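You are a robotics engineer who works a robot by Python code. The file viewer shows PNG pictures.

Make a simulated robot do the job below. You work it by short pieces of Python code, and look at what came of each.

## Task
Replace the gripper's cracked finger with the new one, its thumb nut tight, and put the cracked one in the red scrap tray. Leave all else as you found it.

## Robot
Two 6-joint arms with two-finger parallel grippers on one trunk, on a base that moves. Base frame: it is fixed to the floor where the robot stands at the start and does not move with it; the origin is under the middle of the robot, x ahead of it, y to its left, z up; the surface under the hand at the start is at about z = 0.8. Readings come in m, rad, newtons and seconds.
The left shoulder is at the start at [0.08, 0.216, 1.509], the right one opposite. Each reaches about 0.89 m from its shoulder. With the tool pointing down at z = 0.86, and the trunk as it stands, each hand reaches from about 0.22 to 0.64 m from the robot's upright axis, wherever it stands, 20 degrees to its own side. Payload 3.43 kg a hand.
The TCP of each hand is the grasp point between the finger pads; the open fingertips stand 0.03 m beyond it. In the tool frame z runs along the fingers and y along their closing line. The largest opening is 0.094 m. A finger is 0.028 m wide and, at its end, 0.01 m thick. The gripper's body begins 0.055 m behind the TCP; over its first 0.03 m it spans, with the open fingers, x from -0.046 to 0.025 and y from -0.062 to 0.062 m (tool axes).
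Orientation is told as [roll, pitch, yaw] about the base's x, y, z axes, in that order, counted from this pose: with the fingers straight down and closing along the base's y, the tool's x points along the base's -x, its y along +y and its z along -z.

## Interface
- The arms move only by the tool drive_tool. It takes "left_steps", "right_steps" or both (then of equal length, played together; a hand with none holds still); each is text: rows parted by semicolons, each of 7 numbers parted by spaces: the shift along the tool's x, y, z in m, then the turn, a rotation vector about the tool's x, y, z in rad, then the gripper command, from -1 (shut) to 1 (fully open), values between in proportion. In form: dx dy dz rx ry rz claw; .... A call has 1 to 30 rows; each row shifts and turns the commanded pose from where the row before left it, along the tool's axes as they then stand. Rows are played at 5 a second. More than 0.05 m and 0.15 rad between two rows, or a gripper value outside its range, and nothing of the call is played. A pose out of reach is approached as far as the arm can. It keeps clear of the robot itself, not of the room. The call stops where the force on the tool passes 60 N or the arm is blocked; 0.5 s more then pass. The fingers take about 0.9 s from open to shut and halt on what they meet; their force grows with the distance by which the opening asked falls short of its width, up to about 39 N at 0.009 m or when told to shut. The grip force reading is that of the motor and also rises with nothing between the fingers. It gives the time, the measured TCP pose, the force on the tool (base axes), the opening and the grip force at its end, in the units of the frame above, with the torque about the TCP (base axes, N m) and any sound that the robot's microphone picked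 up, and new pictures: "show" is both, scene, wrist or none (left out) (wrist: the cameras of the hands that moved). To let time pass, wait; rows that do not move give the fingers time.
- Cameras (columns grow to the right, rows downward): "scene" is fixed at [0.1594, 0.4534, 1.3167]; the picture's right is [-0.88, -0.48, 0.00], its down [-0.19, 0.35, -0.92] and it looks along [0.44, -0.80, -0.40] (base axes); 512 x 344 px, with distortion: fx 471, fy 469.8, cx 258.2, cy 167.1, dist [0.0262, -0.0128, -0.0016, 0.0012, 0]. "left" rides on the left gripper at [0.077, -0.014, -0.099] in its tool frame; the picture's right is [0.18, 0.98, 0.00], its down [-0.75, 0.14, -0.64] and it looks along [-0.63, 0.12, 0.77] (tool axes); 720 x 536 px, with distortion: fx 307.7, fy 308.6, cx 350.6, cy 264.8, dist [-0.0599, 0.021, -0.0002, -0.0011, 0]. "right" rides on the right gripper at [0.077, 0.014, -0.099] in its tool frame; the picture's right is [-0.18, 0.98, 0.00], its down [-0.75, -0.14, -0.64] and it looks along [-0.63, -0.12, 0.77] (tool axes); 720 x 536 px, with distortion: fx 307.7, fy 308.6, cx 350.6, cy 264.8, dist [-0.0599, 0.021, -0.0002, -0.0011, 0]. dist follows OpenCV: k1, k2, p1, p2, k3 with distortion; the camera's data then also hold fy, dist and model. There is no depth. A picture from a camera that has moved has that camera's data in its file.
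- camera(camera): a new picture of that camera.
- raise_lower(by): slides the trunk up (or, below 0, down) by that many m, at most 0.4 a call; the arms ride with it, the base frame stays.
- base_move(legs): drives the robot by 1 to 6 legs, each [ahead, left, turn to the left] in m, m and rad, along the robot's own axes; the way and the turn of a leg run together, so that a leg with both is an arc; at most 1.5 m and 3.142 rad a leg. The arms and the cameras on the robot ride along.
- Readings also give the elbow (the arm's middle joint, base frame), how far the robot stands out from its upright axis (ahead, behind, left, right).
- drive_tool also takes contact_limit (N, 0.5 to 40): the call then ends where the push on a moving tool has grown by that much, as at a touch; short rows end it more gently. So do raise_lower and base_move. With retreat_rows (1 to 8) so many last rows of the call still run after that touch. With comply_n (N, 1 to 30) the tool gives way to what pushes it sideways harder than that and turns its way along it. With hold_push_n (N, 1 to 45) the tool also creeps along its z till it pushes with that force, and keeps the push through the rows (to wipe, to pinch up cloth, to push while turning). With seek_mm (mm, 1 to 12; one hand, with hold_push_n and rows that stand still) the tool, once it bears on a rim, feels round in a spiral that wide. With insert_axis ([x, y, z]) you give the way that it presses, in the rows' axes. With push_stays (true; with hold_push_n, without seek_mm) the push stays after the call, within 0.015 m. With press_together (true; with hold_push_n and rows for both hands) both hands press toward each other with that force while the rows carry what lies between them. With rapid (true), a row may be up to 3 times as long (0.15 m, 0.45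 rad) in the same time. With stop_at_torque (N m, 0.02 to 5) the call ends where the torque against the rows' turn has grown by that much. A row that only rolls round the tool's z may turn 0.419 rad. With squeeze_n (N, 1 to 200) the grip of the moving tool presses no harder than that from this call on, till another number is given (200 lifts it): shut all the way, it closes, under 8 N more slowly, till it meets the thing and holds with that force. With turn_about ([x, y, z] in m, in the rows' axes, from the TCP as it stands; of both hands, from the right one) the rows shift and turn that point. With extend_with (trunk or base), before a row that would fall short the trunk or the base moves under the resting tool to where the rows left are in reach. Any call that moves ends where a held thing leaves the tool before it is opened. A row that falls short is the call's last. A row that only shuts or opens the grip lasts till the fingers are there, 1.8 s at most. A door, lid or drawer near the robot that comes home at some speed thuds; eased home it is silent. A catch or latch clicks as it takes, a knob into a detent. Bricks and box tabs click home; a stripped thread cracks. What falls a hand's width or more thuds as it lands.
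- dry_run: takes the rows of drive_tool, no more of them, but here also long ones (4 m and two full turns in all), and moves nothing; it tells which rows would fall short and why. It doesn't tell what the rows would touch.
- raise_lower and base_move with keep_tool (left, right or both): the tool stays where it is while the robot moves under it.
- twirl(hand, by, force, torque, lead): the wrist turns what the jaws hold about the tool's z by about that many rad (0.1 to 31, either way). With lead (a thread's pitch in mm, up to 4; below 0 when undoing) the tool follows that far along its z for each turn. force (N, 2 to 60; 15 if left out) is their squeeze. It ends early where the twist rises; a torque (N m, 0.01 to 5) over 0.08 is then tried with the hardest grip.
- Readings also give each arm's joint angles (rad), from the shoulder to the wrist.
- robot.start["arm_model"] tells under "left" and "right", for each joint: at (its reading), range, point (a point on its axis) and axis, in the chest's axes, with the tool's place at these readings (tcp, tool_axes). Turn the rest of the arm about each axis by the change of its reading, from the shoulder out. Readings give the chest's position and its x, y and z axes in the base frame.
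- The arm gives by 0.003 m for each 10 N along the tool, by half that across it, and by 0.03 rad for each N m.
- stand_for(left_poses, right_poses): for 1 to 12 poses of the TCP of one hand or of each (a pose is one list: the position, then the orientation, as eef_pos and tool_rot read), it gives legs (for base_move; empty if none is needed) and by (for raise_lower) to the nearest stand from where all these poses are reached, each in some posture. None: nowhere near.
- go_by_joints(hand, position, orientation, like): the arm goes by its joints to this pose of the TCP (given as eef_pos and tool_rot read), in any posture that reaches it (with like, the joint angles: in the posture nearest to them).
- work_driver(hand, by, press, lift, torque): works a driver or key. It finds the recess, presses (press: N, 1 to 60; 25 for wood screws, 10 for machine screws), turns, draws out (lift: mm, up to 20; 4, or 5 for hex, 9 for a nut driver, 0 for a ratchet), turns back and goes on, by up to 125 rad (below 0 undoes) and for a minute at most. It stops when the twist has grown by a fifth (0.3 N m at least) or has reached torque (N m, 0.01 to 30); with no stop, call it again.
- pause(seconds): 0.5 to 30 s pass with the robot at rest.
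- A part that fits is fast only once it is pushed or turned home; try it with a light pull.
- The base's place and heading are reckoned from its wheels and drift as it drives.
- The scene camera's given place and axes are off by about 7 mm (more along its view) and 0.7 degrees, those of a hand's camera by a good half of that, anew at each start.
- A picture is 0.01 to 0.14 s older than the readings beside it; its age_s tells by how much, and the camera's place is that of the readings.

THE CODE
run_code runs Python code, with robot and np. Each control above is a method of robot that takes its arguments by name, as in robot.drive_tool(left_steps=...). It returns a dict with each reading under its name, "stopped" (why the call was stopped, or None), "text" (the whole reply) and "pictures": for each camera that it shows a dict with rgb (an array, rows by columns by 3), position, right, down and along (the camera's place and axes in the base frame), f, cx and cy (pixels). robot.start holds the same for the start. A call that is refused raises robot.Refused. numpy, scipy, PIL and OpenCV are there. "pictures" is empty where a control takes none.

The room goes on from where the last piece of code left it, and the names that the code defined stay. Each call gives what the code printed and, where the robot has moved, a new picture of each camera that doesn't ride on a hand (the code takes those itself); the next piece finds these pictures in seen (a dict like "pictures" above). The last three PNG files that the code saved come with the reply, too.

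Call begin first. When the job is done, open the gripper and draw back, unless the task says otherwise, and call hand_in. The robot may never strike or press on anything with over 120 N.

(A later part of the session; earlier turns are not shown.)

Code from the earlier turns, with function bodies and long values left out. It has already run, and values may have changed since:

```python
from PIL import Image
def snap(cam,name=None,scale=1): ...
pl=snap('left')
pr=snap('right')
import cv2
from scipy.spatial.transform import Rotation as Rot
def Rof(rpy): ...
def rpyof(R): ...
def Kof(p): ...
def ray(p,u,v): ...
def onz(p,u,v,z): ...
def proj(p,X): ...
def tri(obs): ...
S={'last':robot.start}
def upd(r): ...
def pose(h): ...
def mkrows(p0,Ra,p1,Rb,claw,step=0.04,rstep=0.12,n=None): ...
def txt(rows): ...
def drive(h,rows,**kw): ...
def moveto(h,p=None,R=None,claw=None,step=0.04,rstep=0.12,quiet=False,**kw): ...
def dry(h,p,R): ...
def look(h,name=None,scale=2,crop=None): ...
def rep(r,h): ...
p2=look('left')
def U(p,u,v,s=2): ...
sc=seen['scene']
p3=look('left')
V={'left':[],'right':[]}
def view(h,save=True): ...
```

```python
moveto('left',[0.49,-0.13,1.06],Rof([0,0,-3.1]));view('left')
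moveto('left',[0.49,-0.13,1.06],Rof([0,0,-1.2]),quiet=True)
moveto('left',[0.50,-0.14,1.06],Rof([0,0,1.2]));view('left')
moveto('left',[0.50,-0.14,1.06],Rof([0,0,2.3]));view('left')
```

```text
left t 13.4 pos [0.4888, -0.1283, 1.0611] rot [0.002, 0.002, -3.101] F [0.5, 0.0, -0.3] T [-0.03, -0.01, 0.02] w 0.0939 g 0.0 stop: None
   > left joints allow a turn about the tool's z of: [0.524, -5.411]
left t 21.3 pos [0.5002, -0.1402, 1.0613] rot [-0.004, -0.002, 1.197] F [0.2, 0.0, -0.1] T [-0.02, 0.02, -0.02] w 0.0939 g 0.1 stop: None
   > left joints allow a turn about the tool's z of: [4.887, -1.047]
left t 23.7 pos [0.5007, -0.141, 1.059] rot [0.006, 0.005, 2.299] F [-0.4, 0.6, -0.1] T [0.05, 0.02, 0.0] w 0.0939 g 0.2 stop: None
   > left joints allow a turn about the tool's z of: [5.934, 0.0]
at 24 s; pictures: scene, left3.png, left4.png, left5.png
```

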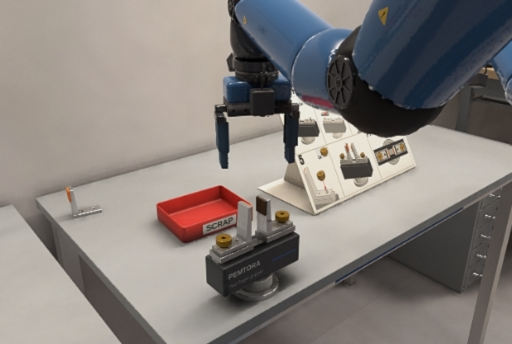

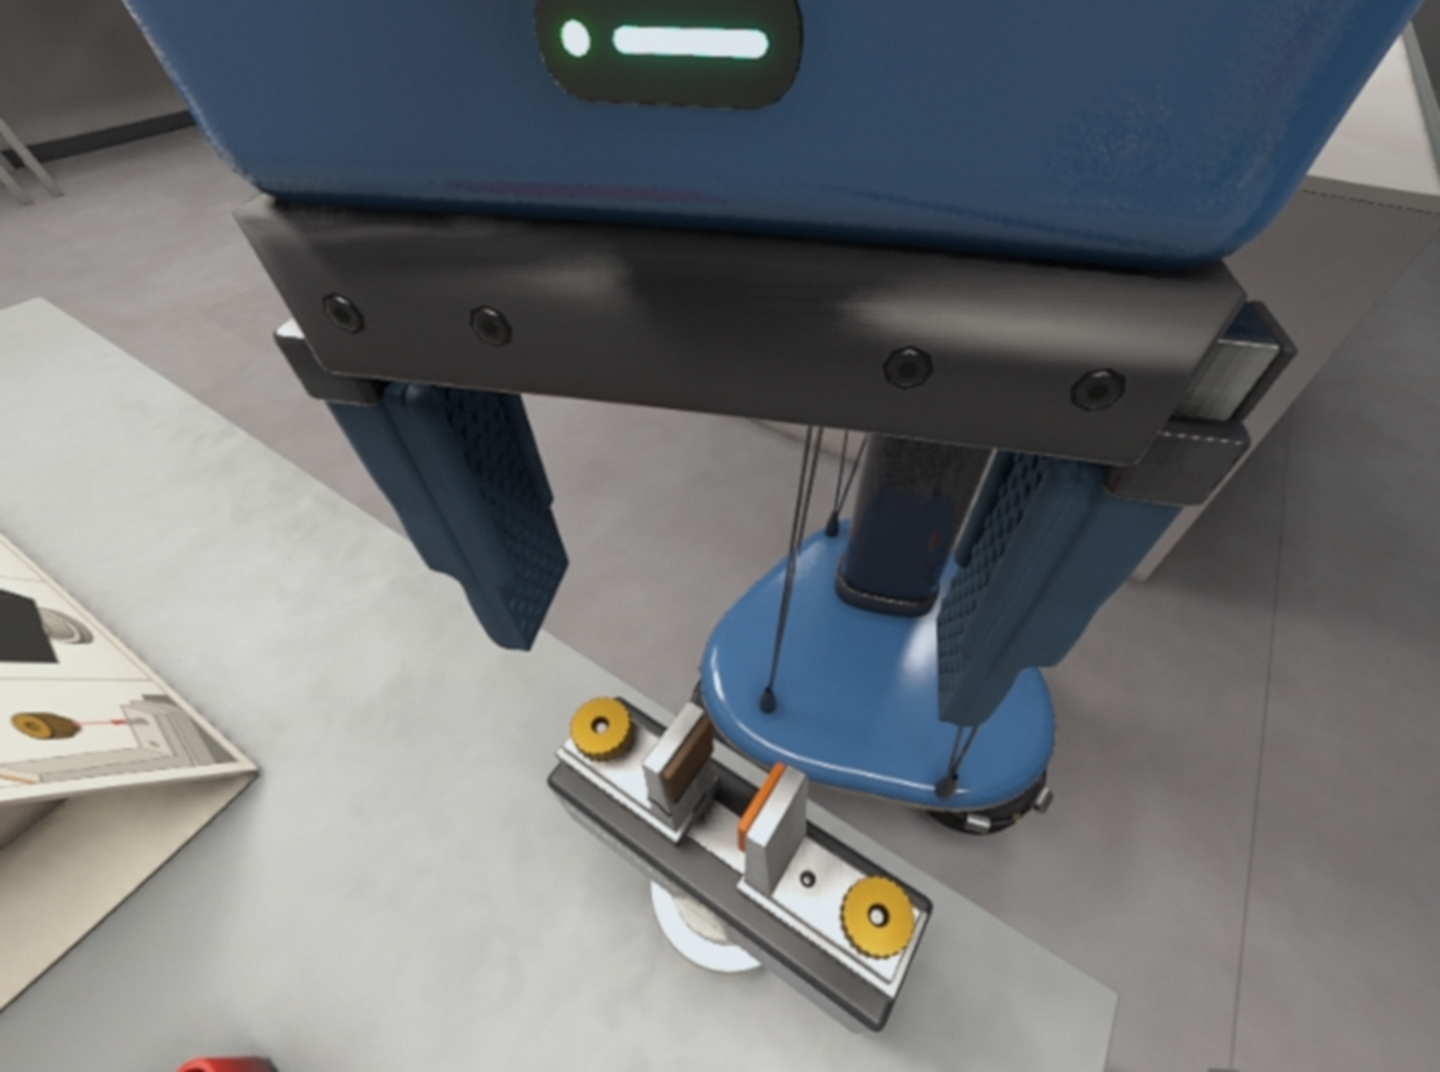

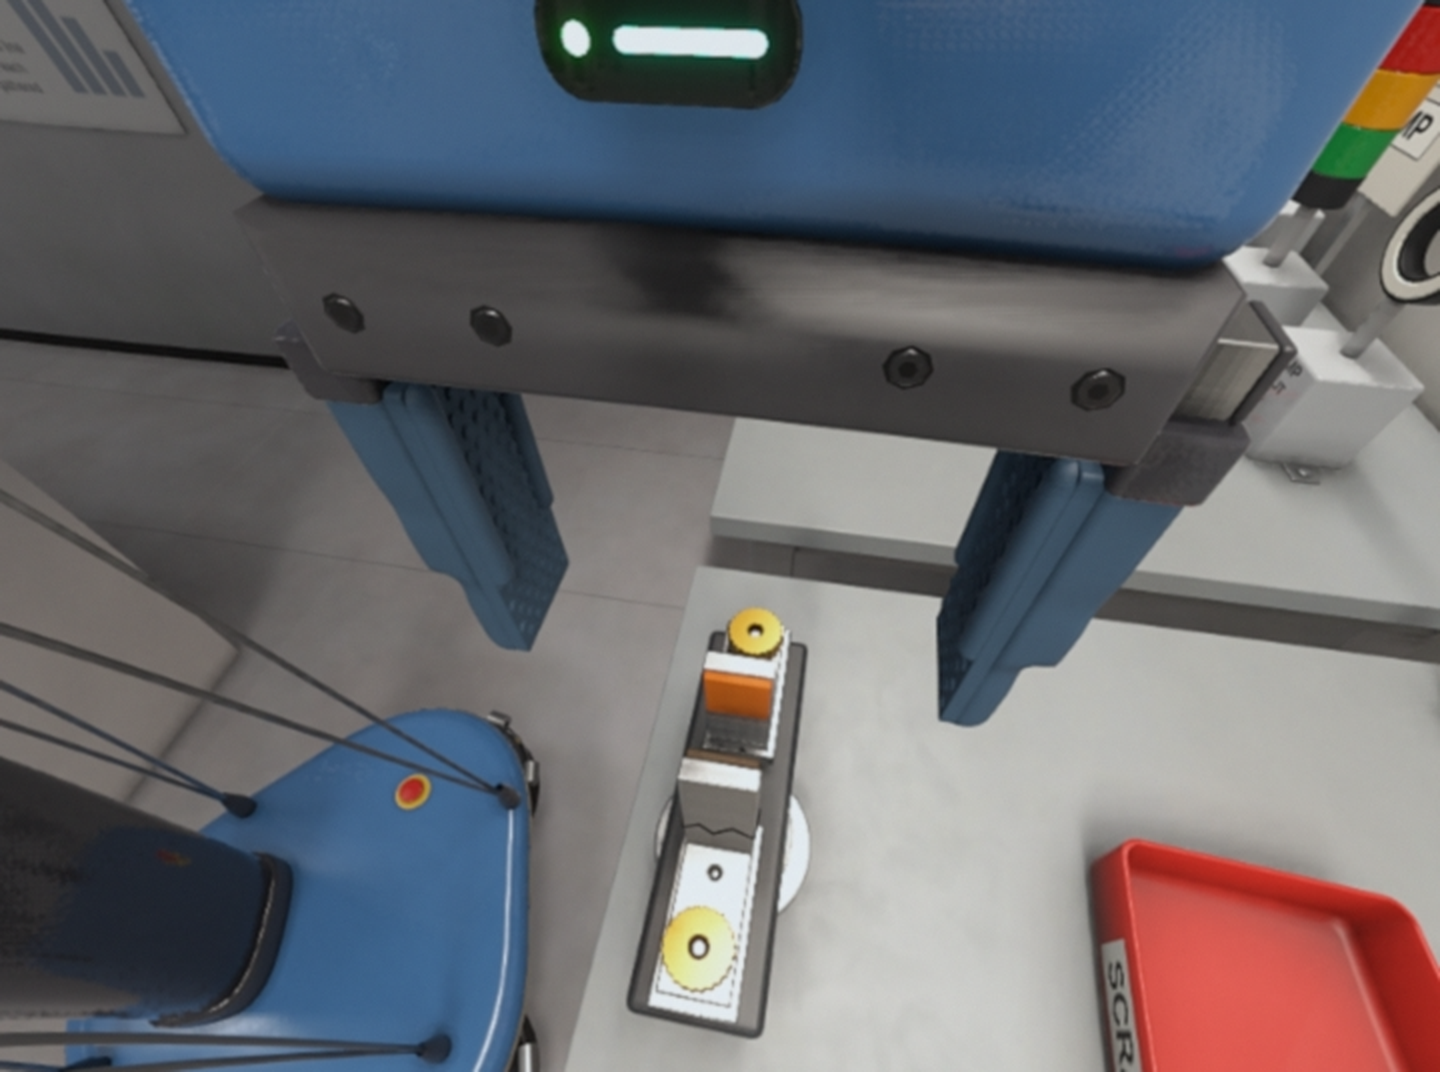

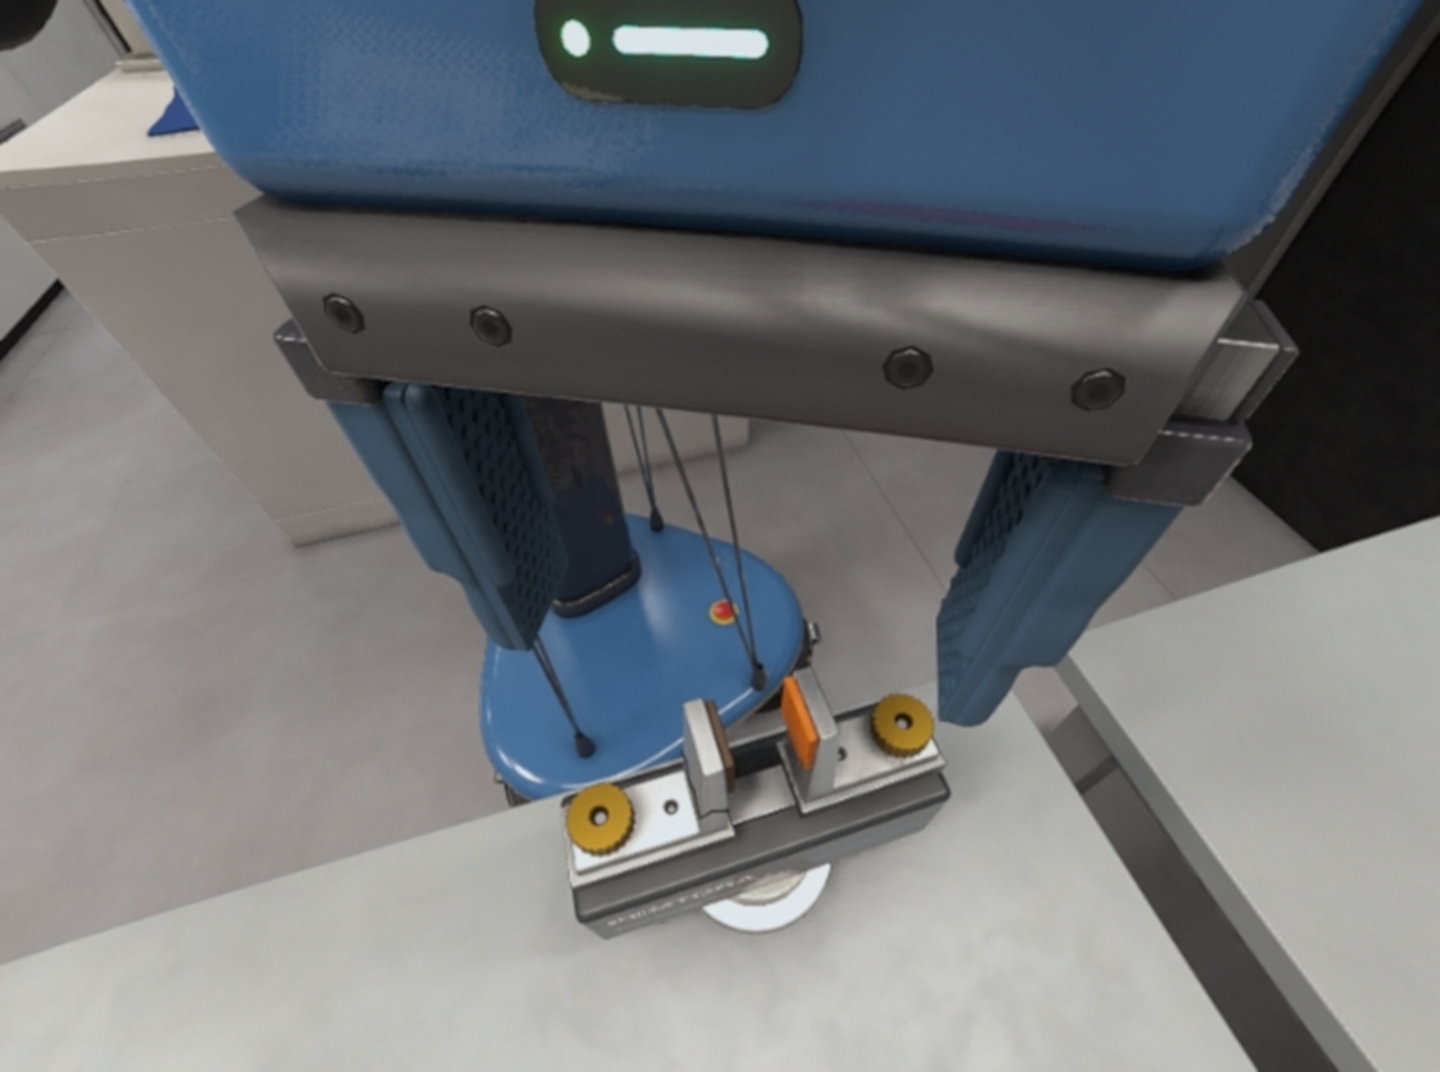

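```python
from scipy.optimize import least_squares
def corr(p,c):
    # c: rotvec (camera axes), shift (camera axes)
    M=np.stack([p['right'],p['down'],p['along']],1); u,s,vt=np.linalg.svd(M); M=u@vt
    M2=M@Rot.from_rotvec(c[:3]).as_matrix()
    q=dict(p); q['position']=np.array(p['position'])+M@c[3:6]; q['right'],q['down'],q['along']=M2.T
    return q
def raw(u,v,s=2): return np.array([719-((u+.5)/s-.5),535-((v+.5)/s-.5)])
def bundle(views,obs,sig=0.5):
    names=sorted({n for o in obs.values() for n in o})
    X0=[tri([(views[i],*obs[i][n]) for i in obs if n in obs[i]])[0] for n in names]
    def f(x):
        res=[]
        for i,o in obs.items():
            q=corr(views[i],x[:6])
            for n,uv in o.items(): res+=list((proj(q,x[6+3*names.index(n):9+3*names.index(n)])[0]-uv)/sig)
        return np.array(res+list(x[:3]/0.007)+list(x[3:6]/0.004))
    s=least_squares(f,np.r_[np.zeros(6),np.ravel(X0)],x_scale=1e-3,loss='soft_l1',f_scale=2)
    cov=np.linalg.inv(s.jac.T@s.jac); sd=np.sqrt(np.diag(cov))
    print('c',s.x[:6],'sd',sd[:6],'rms px',np.sqrt(np.mean(s.fun[:-6]**2))*sig)
    P={n:s.x[6+3*i:9+3*i] for i,n in enumerate(names)}
    for i,n in enumerate(names): print(n,P[n],sd[6+3*i:9+3*i])
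    k=0
    for i,o in obs.items():
        print(i,{n:np.round(s.fun[k+2*j:k+2*j+2]*sig,1).tolist() for j,n in enumerate(o)}); k+=2*len(o)
    return s.x[:6],P
ob={0:dict(nR=(961,1016),nL=(594,934),pR=(873,1001),pL=(672,957),tc=(355,1060),cc=(1272,864)),
1:dict(nR=(871,797),nL=(564,738),pR=(801,797),pL=(630,763),tc=(358,886),cc=(1178,740)),
2:dict(nR=(731,688),nL=(641,1054),pL=(669,961),cc=(656,500),wR=(994,903)),
3:dict(nR=(601,726),nL=(878,915),pL=(808,879),tc=(1118,994),cc=(259,772),wR=(767,703),wL=(946,787)),
4:dict(nR=(699,946),nL=(756,631),pR=(715,873),tc=(697,567),wL=(508,797),wR=(436,1049)),
5:dict(nR=(600,816),nL=(903,721),pR=(671,806),pL=(841,754),wR=(585,746),wL=(759,679))}
obL={i:{n:raw(*uv) for n,uv in o.items()} for i,o in ob.items()}
cL,PL=bundle(V['left'],obL)
```

```text
c [-0.007   0.0043 -0.0021 -0.0005 -0.0039  0.0017] sd [0.0028 0.002  0.0023 0.0003 0.0029 0.0033] rms px 0.6377994928112085
cc [ 0.5096 -0.4225  0.795 ] [0.0009 0.0021 0.0054]
nL [ 0.5209 -0.0743  0.9145] [0.0002 0.0003 0.0046]
nR [ 0.4775 -0.1917  0.9145] [0.0002 0.0003 0.0046]
pL [ 0.512  -0.0991  0.8995] [0.0002 0.0003 0.0047]
pR [ 0.4867 -0.1673  0.8988] [0.0002 0.0002 0.0047]
tc [0.5071 0.0615 0.7949] [0.0006 0.0013 0.0053]
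wL [0.2223 0.104  0.2864] [0.007  0.0062 0.0224]
wR [ 0.1589 -0.1653  0.3002] [0.008  0.0012 0.0213]
0 {'nR': [-0.2, 0.3], 'nL': [-0.1, 0.0], 'pR': [0.0, -0.2], 'pL': [0.4, 0.4], 'tc': [0.5, 0.4], 'cc': [0.2, 0.4]}
1 {'nR': [-0.4, -0.2], 'nL': [-0.2, 0.2], 'pR': [-0.2, -0.2], 'pL': [-0.5, -0.1], 'tc': [-0.2, -0.6], 'cc': [-0.7, 0.3]}
2 {'nR': [-0.4, -1.8], 'nL': [0.1, -1.6], 'pL': [0.1, -1.1], 'cc': [-0.3, -1.3], 'wR': [-0.1, -0.3]}
3 {'nR': [0.8, -0.0], 'nL': [1.2, 0.0], 'pL': [1.5, -0.2], 'tc': [0.4, 0.1], 'cc': [-0.1, 0.3], 'wR': [0.3, -0.1], 'wL': [-0.1, -0.4]}
4 {'nR': [-1.0, -0.1], 'nL': [-0.5, -0.3], 'pR': [-1.1, -0.2], 'tc': [-0.3, 0.5], 'wL': [-0.2, -0.1], 'wR': [-0.4, -0.0]}
5 {'nR': [-0.1, 1.9], 'nL': [0.5, 1.3], 'pR': [-0.2, 0.6], 'pL': [1.1, 1.1], 'wR': [0.6, 0.5], 'wL': [0.4, 0.6]}
at 24 s; pictures: none, as the robot has not moved
```

```python
moveto('left',[0.52,-0.08,1.07],Rof([0,0,0.3]),quiet=True)
for pit in (0,-0.3,-0.6,-0.8):
    r=robot.stand_for(right_poses=[[0.965,-0.15,0.88,0,pit,-0.45],[0.965,-0.15,0.97,0,pit,-0.45]])
    print(pit,{k:v for k,v in r.items() if k in('legs','by')},r['text'][:300])
    r=robot.stand_for(left_poses=[[0.965,-0.15,0.88,0,pit,-0.45],[0.965,-0.15,0.97,0,pit,-0.45]])
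    print(pit,{k:v for k,v in r.items() if k in('legs','by')},r['text'][:300])
r=robot.camera(camera='left');print(r.keys());print(r['text'])
print(onz(*U(V['left'][5],1075,745),0.0),onz(*U(V['left'][4],795,560),0.0),onz(pl,375,42,0))
```

```text
0 {'legs': [[0.225, -0.15, 0.0], [0.0, 0.0, 1.047]], 'by': -0.1} legs: [[0.225, -0.15, 0.0], [0.0, 0.0, 1.047]]
by: -0.1
0 {'legs': [[0.225, -0.15, 0.0], [0.0, 0.0, -1.047]], 'by': -0.1} legs: [[0.225, -0.15, 0.0], [0.0, 0.0, -1.047]]
by: -0.1
-0.3 {'legs': [[0.225, 0.15, 0.0], [0.0, 0.0, 0.262]], 'by': -0.3} legs: [[0.225, 0.15, 0.0], [0.0, 0.0, 0.262]]
by: -0.3
-0.3 {'legs': [[0.225, -0.225, 0.0], [0.0, 0.0, -0.524]], 'by': -0.2} legs: [[0.225, -0.225, 0.0], [0.0, 0.0, -0.524]]
by: -0.2
-0.6 {'legs': [[0.225, 0.15, 0.0], [0.0, 0.0, 0.262]], 'by': -0.3} legs: [[0.225, 0.15, 0.0], [0.0, 0.0, 0.262]]
by: -0.3
-0.6 {'legs': [[0.225, -0.15, 0.0], [0.0, 0.0, -0.262]], 'by': -0.3} legs: [[0.225, -0.15, 0.0], [0.0, 0.0, -0.262]]
by: -0.3
-0.8 {'legs': [[0.225, 0.15, 0.0]], 'by': -0.4} legs: [[0.225, 0.15, 0.0]]
by: -0.4
-0.8 {'legs': [[0.225, -0.225, 0.0]], 'by': -0.4} legs: [[0.225, -0.225, 0.0]]
by: -0.4
dict_keys(['stopped', 'text', 'taken', 'pictures'])
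taken
[0.6103 0.5939 0.    ] [0.7929 0.6482 0.    ] [0.5897 0.1437 0.    ]
at 27 s; pictures: scene
```

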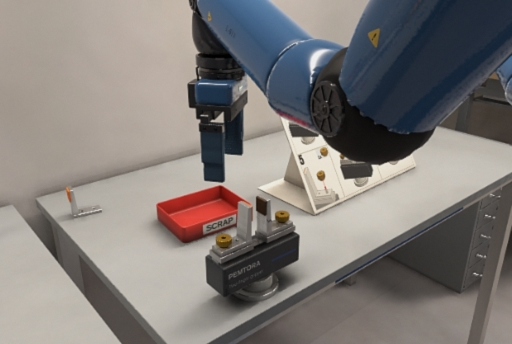

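```python
for p in V['left']:
    M=np.stack([p['right'],p['down'],p['along']],1)
    print(p['R'].T@(p['position']-p['tcp']), Rot.from_matrix(p['R'].T@M).as_rotvec(),p['age_s'])
rep(S['last'],'left')
for i in range(3):
    r=upd(robot.pause(seconds=0.5));rep(r,'left');print(r['left_joint angles'],r['chest position'],r['robot x, y, heading'])
```

```text
[ 0.0755 -0.0147 -0.0991] [-0.5802 -0.4815  1.3282] 0.043
[ 0.0761 -0.0158 -0.0984] [-0.5809 -0.4811  1.3273] 0.041
[ 0.0749 -0.0142 -0.0996] [-0.5794 -0.4839  1.3254] 0.018
[ 0.0773 -0.0128 -0.0984] [-0.582  -0.4839  1.3272] 0.03
[ 0.0783 -0.0141 -0.0986] [-0.5789 -0.4782  1.3252] 0.016
[ 0.0788 -0.013  -0.0991] [-0.5775 -0.4816  1.3262] 0.029
left t 27.4 pos [0.5191, -0.0789, 1.071] rot [-0.001, 0.003, 0.302] F [0.6, 0.2, 0.8] T [0.01, -0.03, 0.02] w 0.0939 g 0.0 stop: None
   > left joints allow a turn about the tool's z of: [3.84, -2.094]
left t 27.9 pos [0.5191, -0.0793, 1.0709] rot [-0.001, 0.001, 0.304] F [-0.2, -0.2, -0.8] T [0.04, -0.01, 0.0] w 0.0939 g 0.1 stop: None
   > left_mean force: [0.2, 0.19, 0.16]
   > right_mean force: [0.09, 0.2, -0.32]
[-0.59, 0.531, 0.0, 1.351, 0.002, -1.88, 0.895] [-0.0, -0.0006, 1.5073] [0.0006, 0.0006, 0.001]
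left t 28.4 pos [0.5212, -0.0799, 1.0722] rot [-0.002, 0.002, 0.297] F [-0.8, -0.5, 0.3] T [0.02, -0.01, 0.01] w 0.0939 g 0.0 stop: None
   > left_mean force: [0.12, 0.15, 0.21]
   > right_mean force: [-0.02, -0.14, -0.01]
[-0.59, 0.532, 0.0, 1.351, 0.002, -1.881, 0.887] [-0.0, -0.0006, 1.5073] [0.0006, 0.0006, 0.001]
left t 28.9 pos [0.5212, -0.0799, 1.0722] rot [-0.002, 0.0, 0.297] F [-0.2, 0.2, 0.3] T [0.02, -0.01, 0.0] w 0.0939 g 0.0 stop: None
   > left_mean force: [0.01, 0.43, -0.12]
   > right_mean force: [0.3, 0.22, -0.05]
[-0.59, 0.532, 0.0, 1.351, 0.002, -1.881, 0.887] [-0.0, -0.0006, 1.5073] [0.0006, 0.0006, 0.001]
at 29 s; pictures: scene
```

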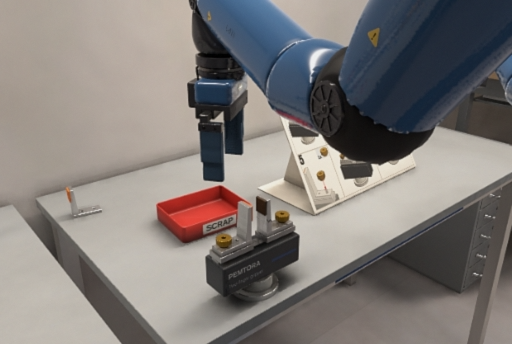

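```python
def settle(s=1.2): return upd(robot.pause(seconds=s))
def rep(r,h):
    print(h,'t',r['time'],'pos',r[h+'_eef_pos'],'rot',r[h+'_tool_rot'],'F',r.get(h+'_mean force',r[h+'_contact_force']),'T',r[h+'_ft_torque'],'w',r[h+'_width'],'g',r[h+'_grasp_force'],'stop:',r['stopped'])
    for l in r['text'].split('\n'):
        if not any(l.startswith(k) for k in robot.start) and 'mean force' not in l and 'joints allow' not in l: print('   >',l)
def go(h,p=None,R=None,claw=None,quiet=False,**kw):
    r=moveto(h,p,R,claw,quiet=True,**kw)
    if r['stopped']: rep(r,h)
    r2=settle()
    if p is not None and np.linalg.norm(pose(h)[0]-p)>0.004 and not r['stopped']: print('SHORT?',pose(h)[0]-p); rep(r,h)
    if not quiet: rep(r2,h)
    return r
go('left',[0.52,0.20,1.07],Rof([0,0,0]))
go('right',[0.42,-0.36,1.08],Rof([0,-0.35,-0.35]))
go('right',[0.50,-0.15,1.04],Rof([0,0,-0.35]));view('right')
go('right',[0.50,-0.15,1.04],Rof([0,0,1.2]));view('right')
go('right',[0.51,-0.14,1.04],Rof([0,0,2.6]));view('right')
print(S['last']['right_joint angles'])
```

```text
left t 32.0 pos [0.5174, 0.1998, 1.0681] rot [0.003, -0.011, 0.007] F [-0.34, -0.21, -0.11] T [-0.03, 0.03, -0.03] w 0.0939 g 0.1 stop: None
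right t 34.9 pos [0.4194, -0.3604, 1.0816] rot [-0.001, -0.344, -0.352] F [-0.04, -0.24, -0.09] T [-0.01, -0.01, -0.04] w 0.0941 g 0.1 stop: None
right t 37.9 pos [0.5007, -0.1489, 1.0401] rot [-0.001, -0.004, -0.351] F [0.17, -0.04, 0.16] T [0.02, 0.02, 0.02] w 0.0941 g 0.1 stop: None
right t 42.1 pos [0.4999, -0.1505, 1.0413] rot [0.001, -0.004, 1.204] F [0.12, 0.07, -0.01] T [-0.02, -0.03, -0.01] w 0.0941 g 0.0 stop: None
right t 46.1 pos [0.5095, -0.141, 1.0401] rot [0.003, 0.003, 2.6] F [0.03, -0.04, -0.06] T [-0.05, -0.01, -0.01] w 0.0941 g 0.1 stop: None
[-0.176, 0.25, 0.0, 1.688, -0.003, -1.936, -2.426]
at 46 s; pictures: scene, right0.png, right1.png, right2.png
```

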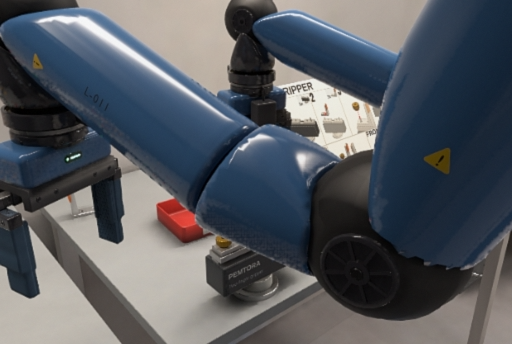

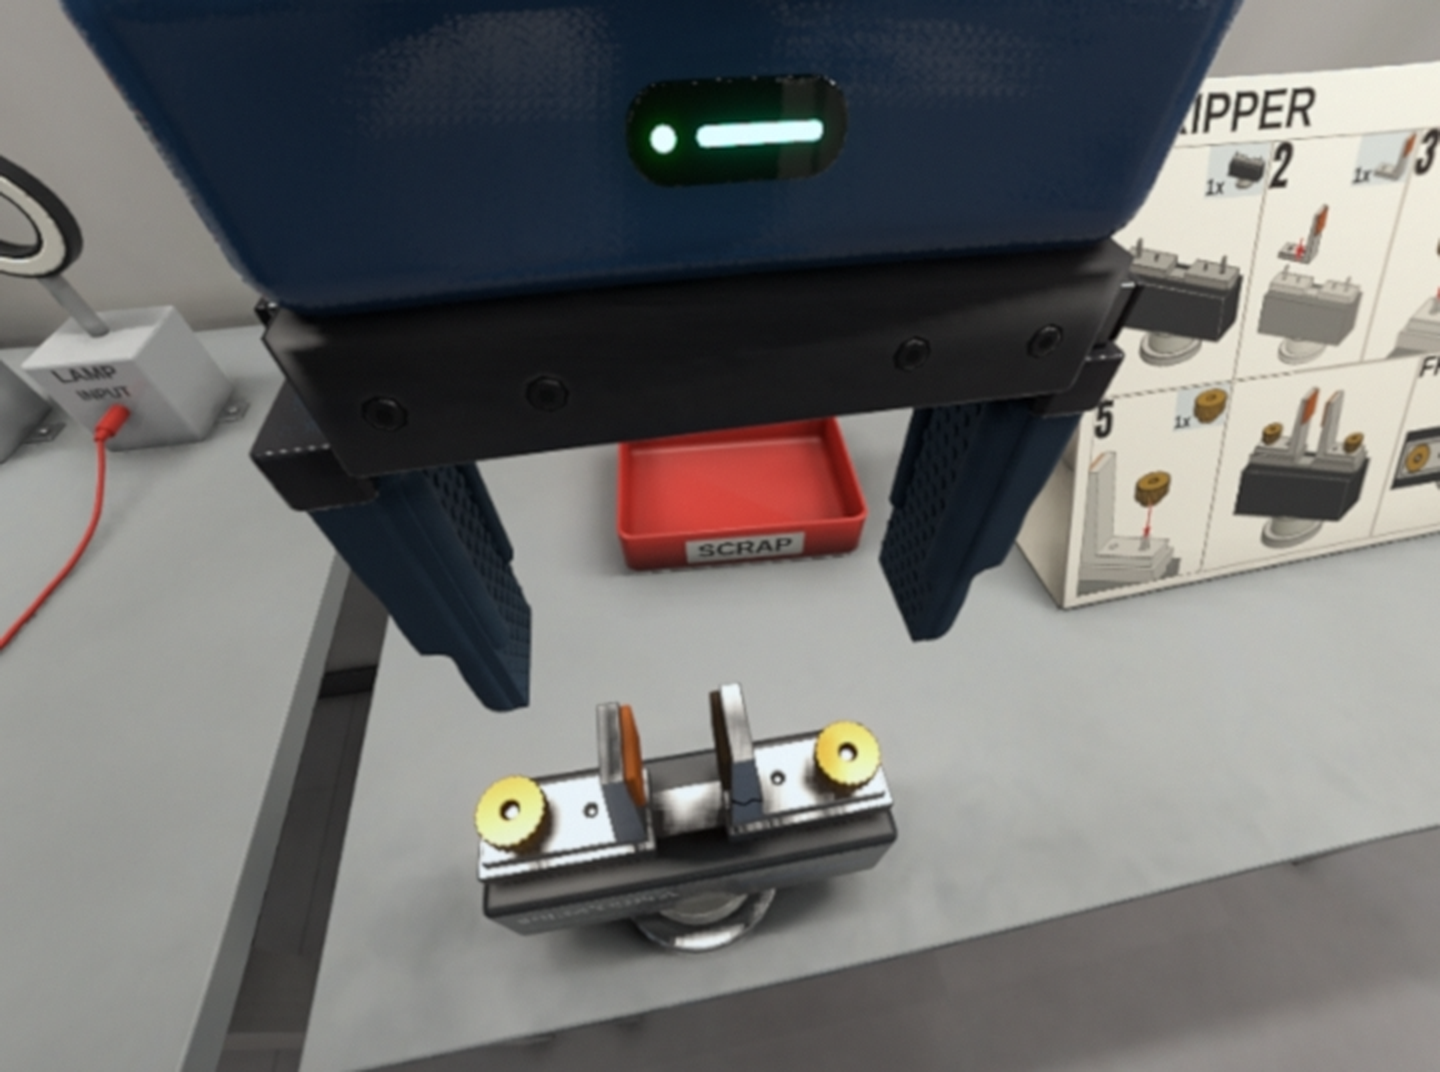

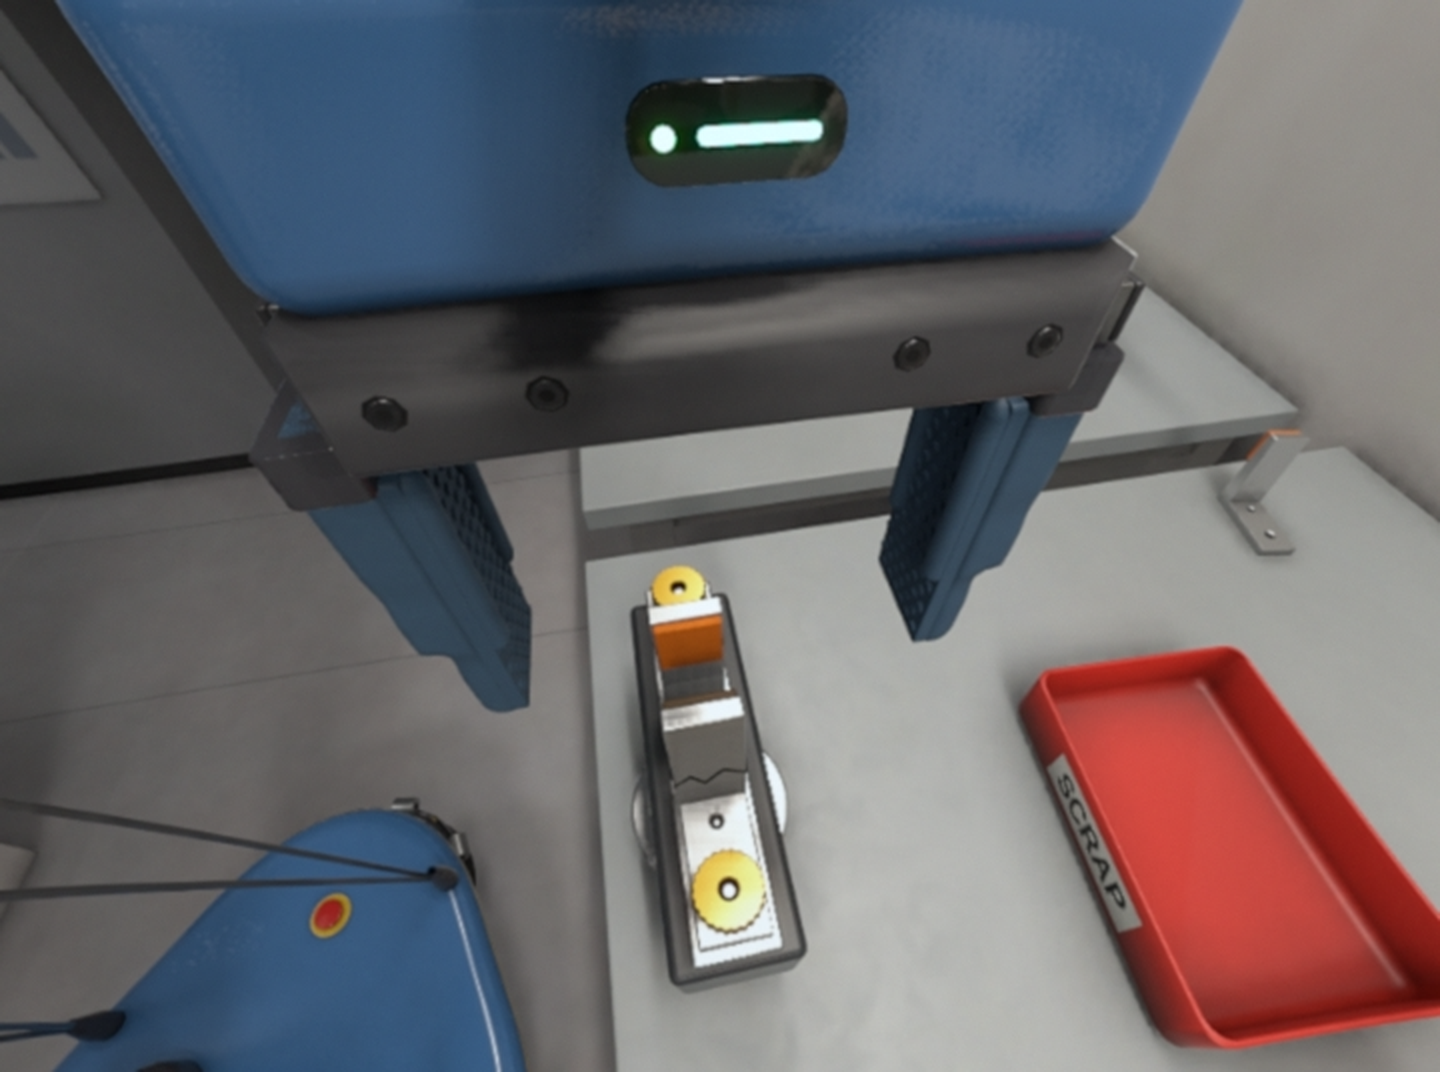

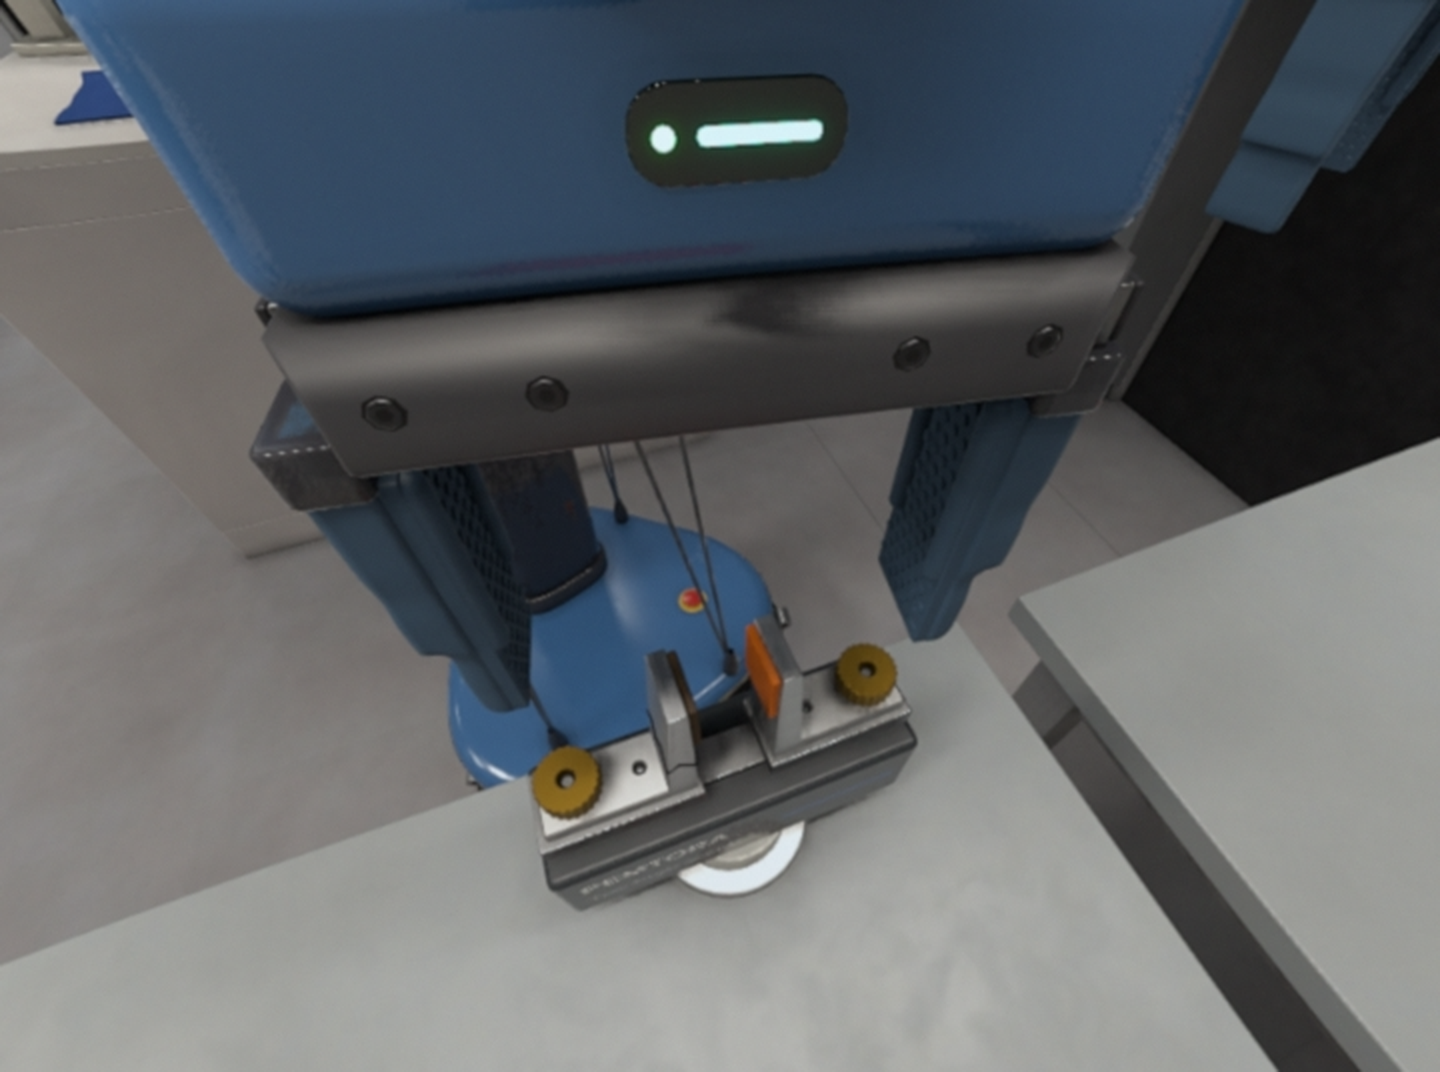

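```python
moveto('right',[0.50,-0.15,1.04],Rof([0,0,0.3]),quiet=True)
go('right',[0.48,-0.16,1.04],Rof([0,0,-1.7]));view('right')
go('right',[0.49,-0.15,1.04],Rof([0,0,-2.7]));view('right')
print(S['last']['right_joint angles'])
```

```text
right t 55.3 pos [0.4813, -0.1606, 1.0392] rot [-0.003, 0.005, -1.695] F [-0.12, 0.04, 0.07] T [0.01, 0.0, -0.02] w 0.0941 g 0.1 stop: None
right t 58.6 pos [0.489, -0.1504, 1.0413] rot [0.0, -0.002, -2.7] F [-0.1, -0.12, 0.12] T [0.0, -0.03, -0.04] w 0.0941 g 0.0 stop: None
[-0.159, 0.194, 0.0, 1.763, -0.002, -1.958, 2.859]
at 59 s; pictures: scene, right3.png, right4.png
```

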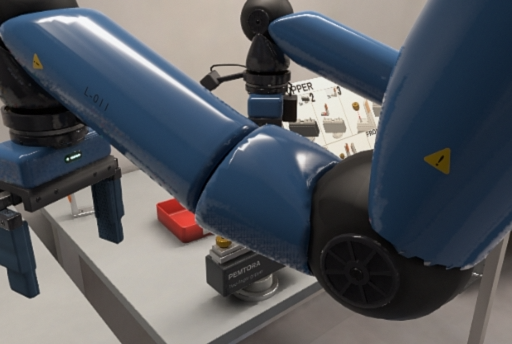

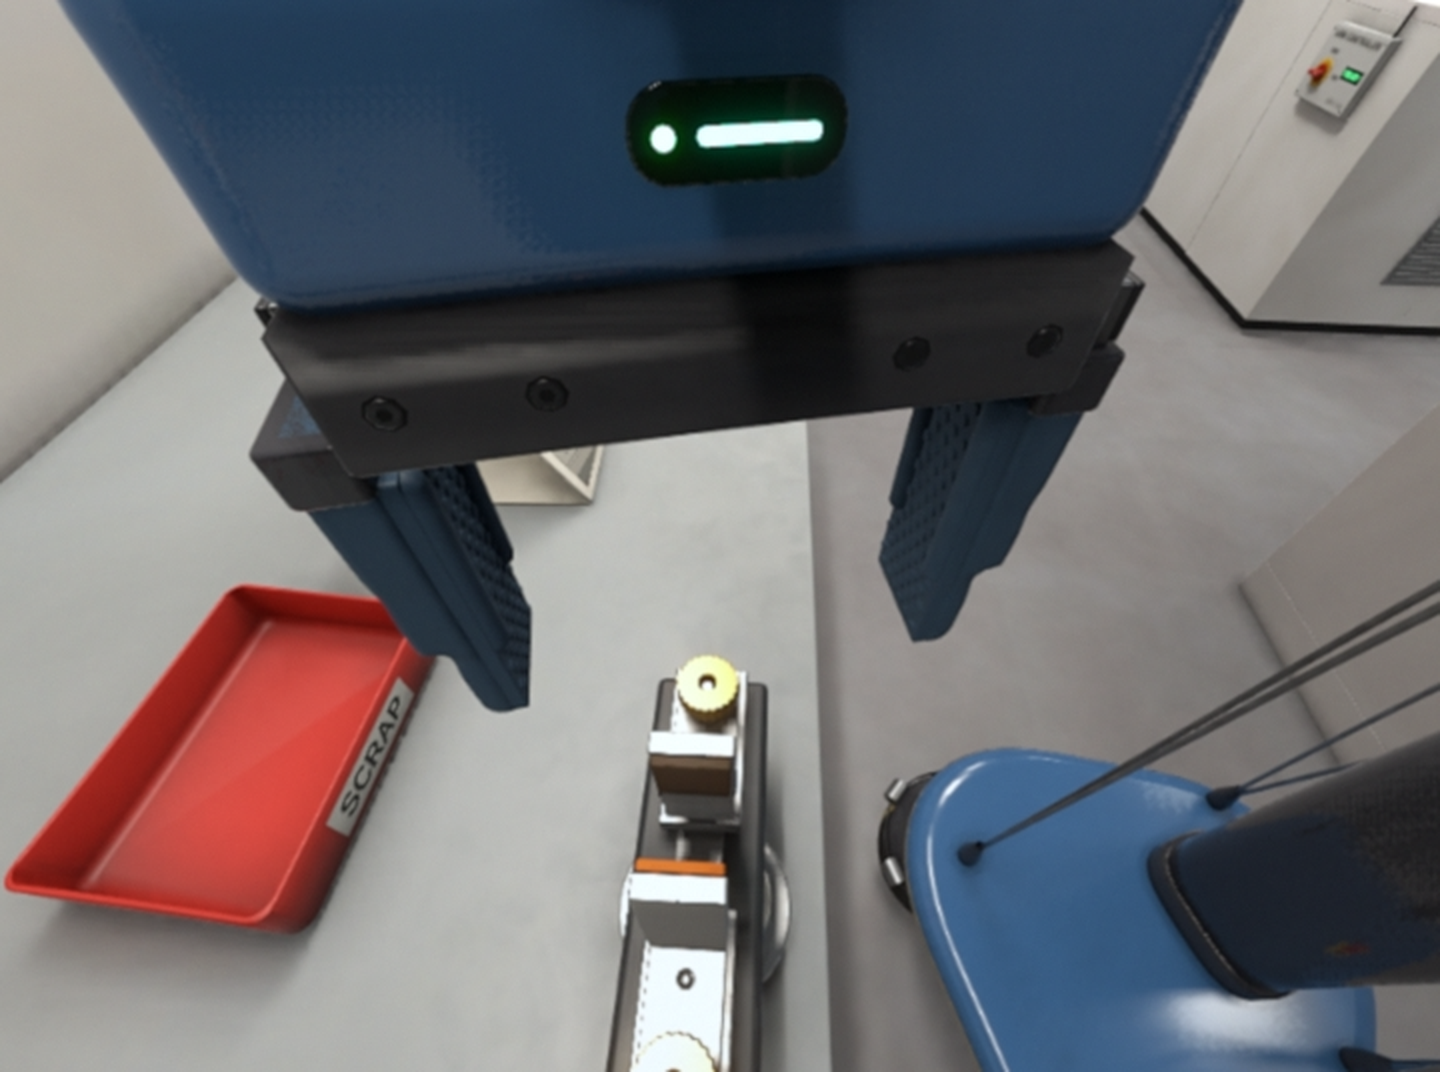

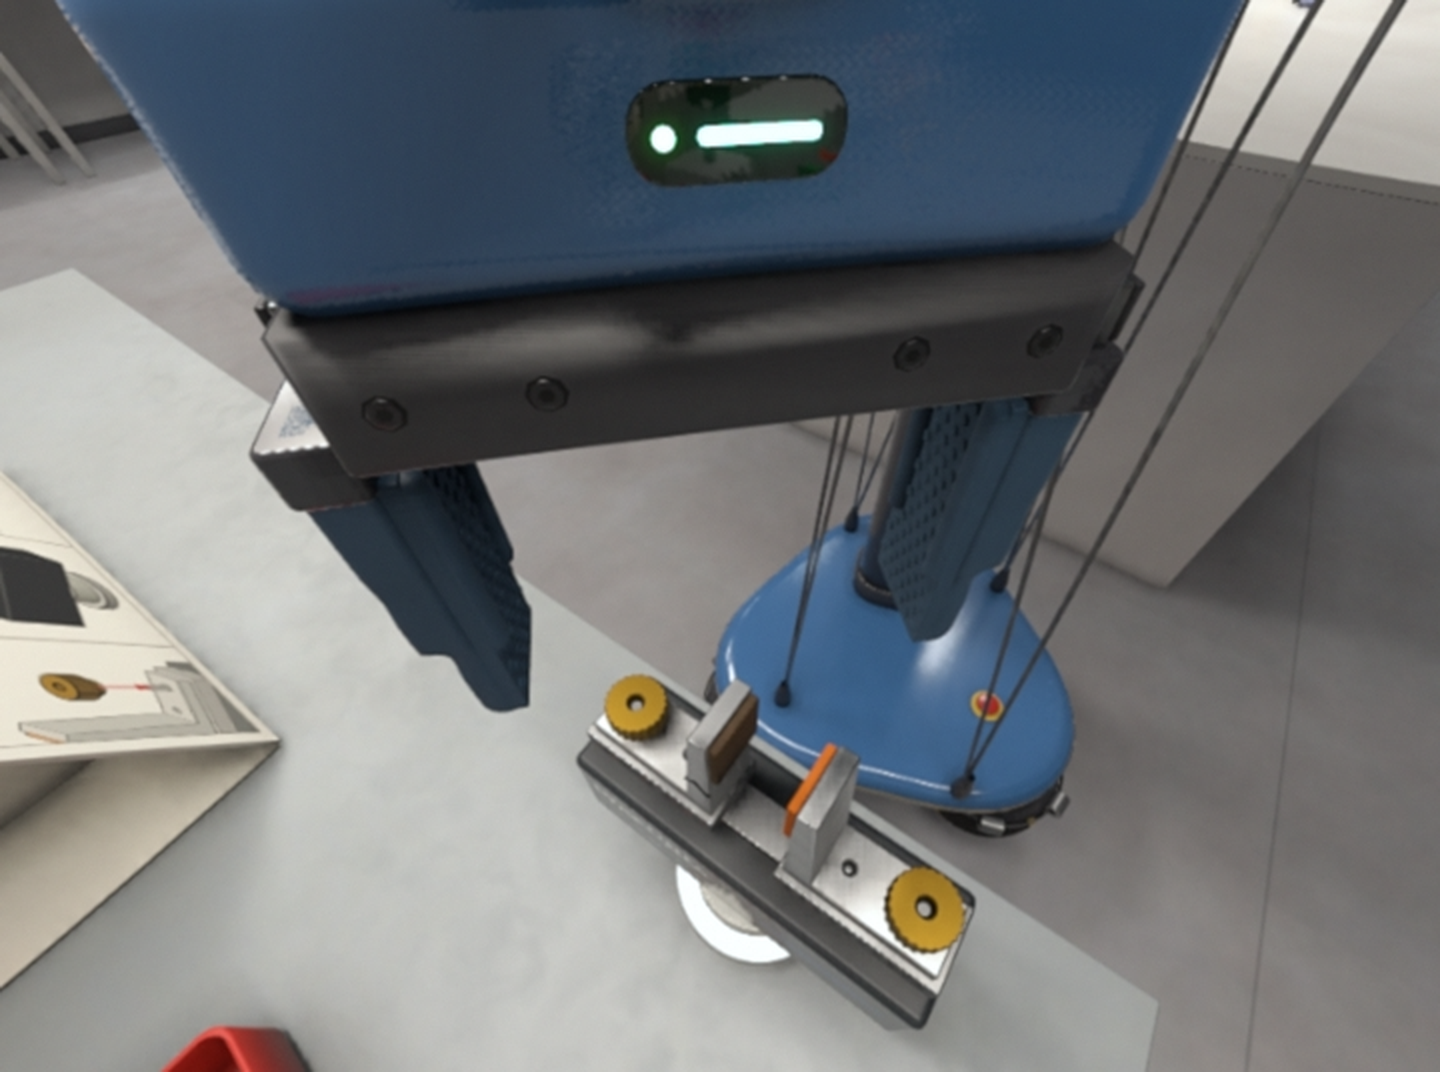

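```python
ob={0:dict(nR=(847,752),nL=(510,810),pR=(778,777),pL=(591,810),cc=(1064,608)),
1:dict(nR=(729,889),nL=(678,586),pR=(716,821),tc=(586,562),wL=(443,878)),
2:dict(nR=(566,779),nL=(867,668),pR=(640,768),pL=(807,706),wL=(730,663),wR=(557,738)),
3:dict(nR=(708,681),pL=(686,978),cc=(593,503),wR=(970,854)),
4:dict(nR=(636,703),nL=(925,907),pL=(850,868),cc=(279,742),tc=(1158,1002),wR=(783,695),wL=(962,787))}
obR={i:{n:raw(*uv) for n,uv in o.items()} for i,o in ob.items()}
cR,PR=bundle(V['right'],obR)
def zoom(p,X=None,uv=None,half=40,s=8,marks=None,label=True):
    # upright crop; grid labels are in upright 2x pixel coordinates
    if X is not None: c=proj(p,X)[0]; uv=((719-c[0]+.5)*2-.5,(535-c[1]+.5)*2-.5)
    a=np.ascontiguousarray(p['rgb'][::-1,::-1])
    cx,cy=int(round(uv[0]/2)),int(round(uv[1]/2))
    a=cv2.copyMakeBorder(a,half*2,half*2,half*2,half*2,cv2.BORDER_CONSTANT)
    x0,y0=cx-half,cy-half
    b=cv2.resize(a[y0+2*half:y0+4*half,x0+2*half:x0+4*half],None,fx=s,fy=s,interpolation=cv2.INTER_CUBIC)
    if label:
        for g in range((2*x0)//20*20+20,2*(x0+2*half),20):
            x=int(((g+.5)/2-x0)*s); cv2.line(b,(x,0),(x,8),(255,0,255),1); cv2.putText(b,str(g),(x-14,20),0,0.38,(255,0,255),1)
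            for g2 in range((2*y0)//20*20+20,2*(y0+2*half),20):
                y=int(((g2+.5)/2-y0)*s); cv2.circle(b,(x,y),1,(255,0,255),-1)
        for g in range((2*y0)//20*20+20,2*(y0+2*half),20):
            y=int(((g+.5)/2-y0)*s); cv2.line(b,(0,y),(8,y),(255,0,255),1); cv2.putText(b,str(g),(10,y+4),0,0.38,(255,0,255),1)
    if marks is not None:
        for poly in marks:
            c=proj(p,np.array(poly)); pts=np.stack([(719-c[:,0]+.5-x0)*s-.5,(535-c[:,1]+.5-y0)*s-.5],1)
            if len(pts)==1: cv2.drawMarker(b,tuple(int(round(t)) for t in pts[0]),(0,255,0),cv2.MARKER_CROSS,9,1)
            else: cv2.polylines(b,[np.round(pts*16).astype(np.int32)],False,(0,255,0),1,cv2.LINE_AA,4)
    return b
def sheet(ims,name,cols=2):
    while len(ims)%cols: ims=ims+[np.zeros_like(ims[0])]
    Image.fromarray(np.vstack([np.hstack(ims[i:i+cols]) for i in range(0,len(ims),cols)])).save(name)
VR=[corr(p,cR) for p in V['right']]
sheet([zoom(VR[i],PR['pR']+[0,0,0.02],half=60,s=6) for i in (0,1,2,4)],'z.png')
```

```text
c [ 0.0115 -0.0063 -0.0009 -0.0031 -0.0042 -0.0058] sd [0.004  0.0043 0.0051 0.0006 0.0034 0.0041] rms px 0.7301687007878603
cc [ 0.5079 -0.4369  0.7715] [0.0019 0.005  0.0083]
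nL [ 0.5218 -0.0707  0.9069] [0.0007 0.001  0.0058]
nR [ 0.476  -0.1908  0.9062] [0.0005 0.0006 0.0058]
pL [ 0.5123 -0.0956  0.891 ] [0.0005 0.0008 0.006 ]
pR [ 0.4856 -0.1657  0.8917] [0.0004 0.0004 0.0058]
tc [0.5093 0.0764 0.7698] [0.0016 0.0038 0.0081]
wL [0.1923 0.1389 0.18  ] [0.0114 0.0115 0.0377]
wR [ 0.1167 -0.1585  0.1965] [0.016  0.0028 0.0406]
0 {'nR': [-0.4, -0.8], 'nL': [0.3, -0.2], 'pR': [-0.0, -0.6], 'pL': [0.5, -0.6], 'cc': [0.2, -1.4]}
1 {'nR': [-0.5, 0.3], 'nL': [-1.0, -0.1], 'pR': [-0.8, 0.5], 'tc': [-0.3, -0.2], 'wL': [0.1, 0.2]}
2 {'nR': [0.0, -0.3], 'nL': [-0.5, -0.9], 'pR': [0.5, 0.1], 'pL': [-0.1, -0.4], 'wL': [0.0, -0.7], 'wR': [-0.1, -0.6]}
3 {'nR': [0.9, -0.5], 'pL': [1.2, -0.1], 'cc': [1.9, 0.9], 'wR': [0.2, 0.1]}
4 {'nR': [-0.1, 2.0], 'nL': [-0.3, 2.1], 'pL': [0.2, 1.9], 'cc': [-0.1, 0.1], 'tc': [-0.2, 0.1], 'wR': [-0.7, 0.7], 'wL': [-0.2, 0.4]}
at 59 s; pictures: z.png
```

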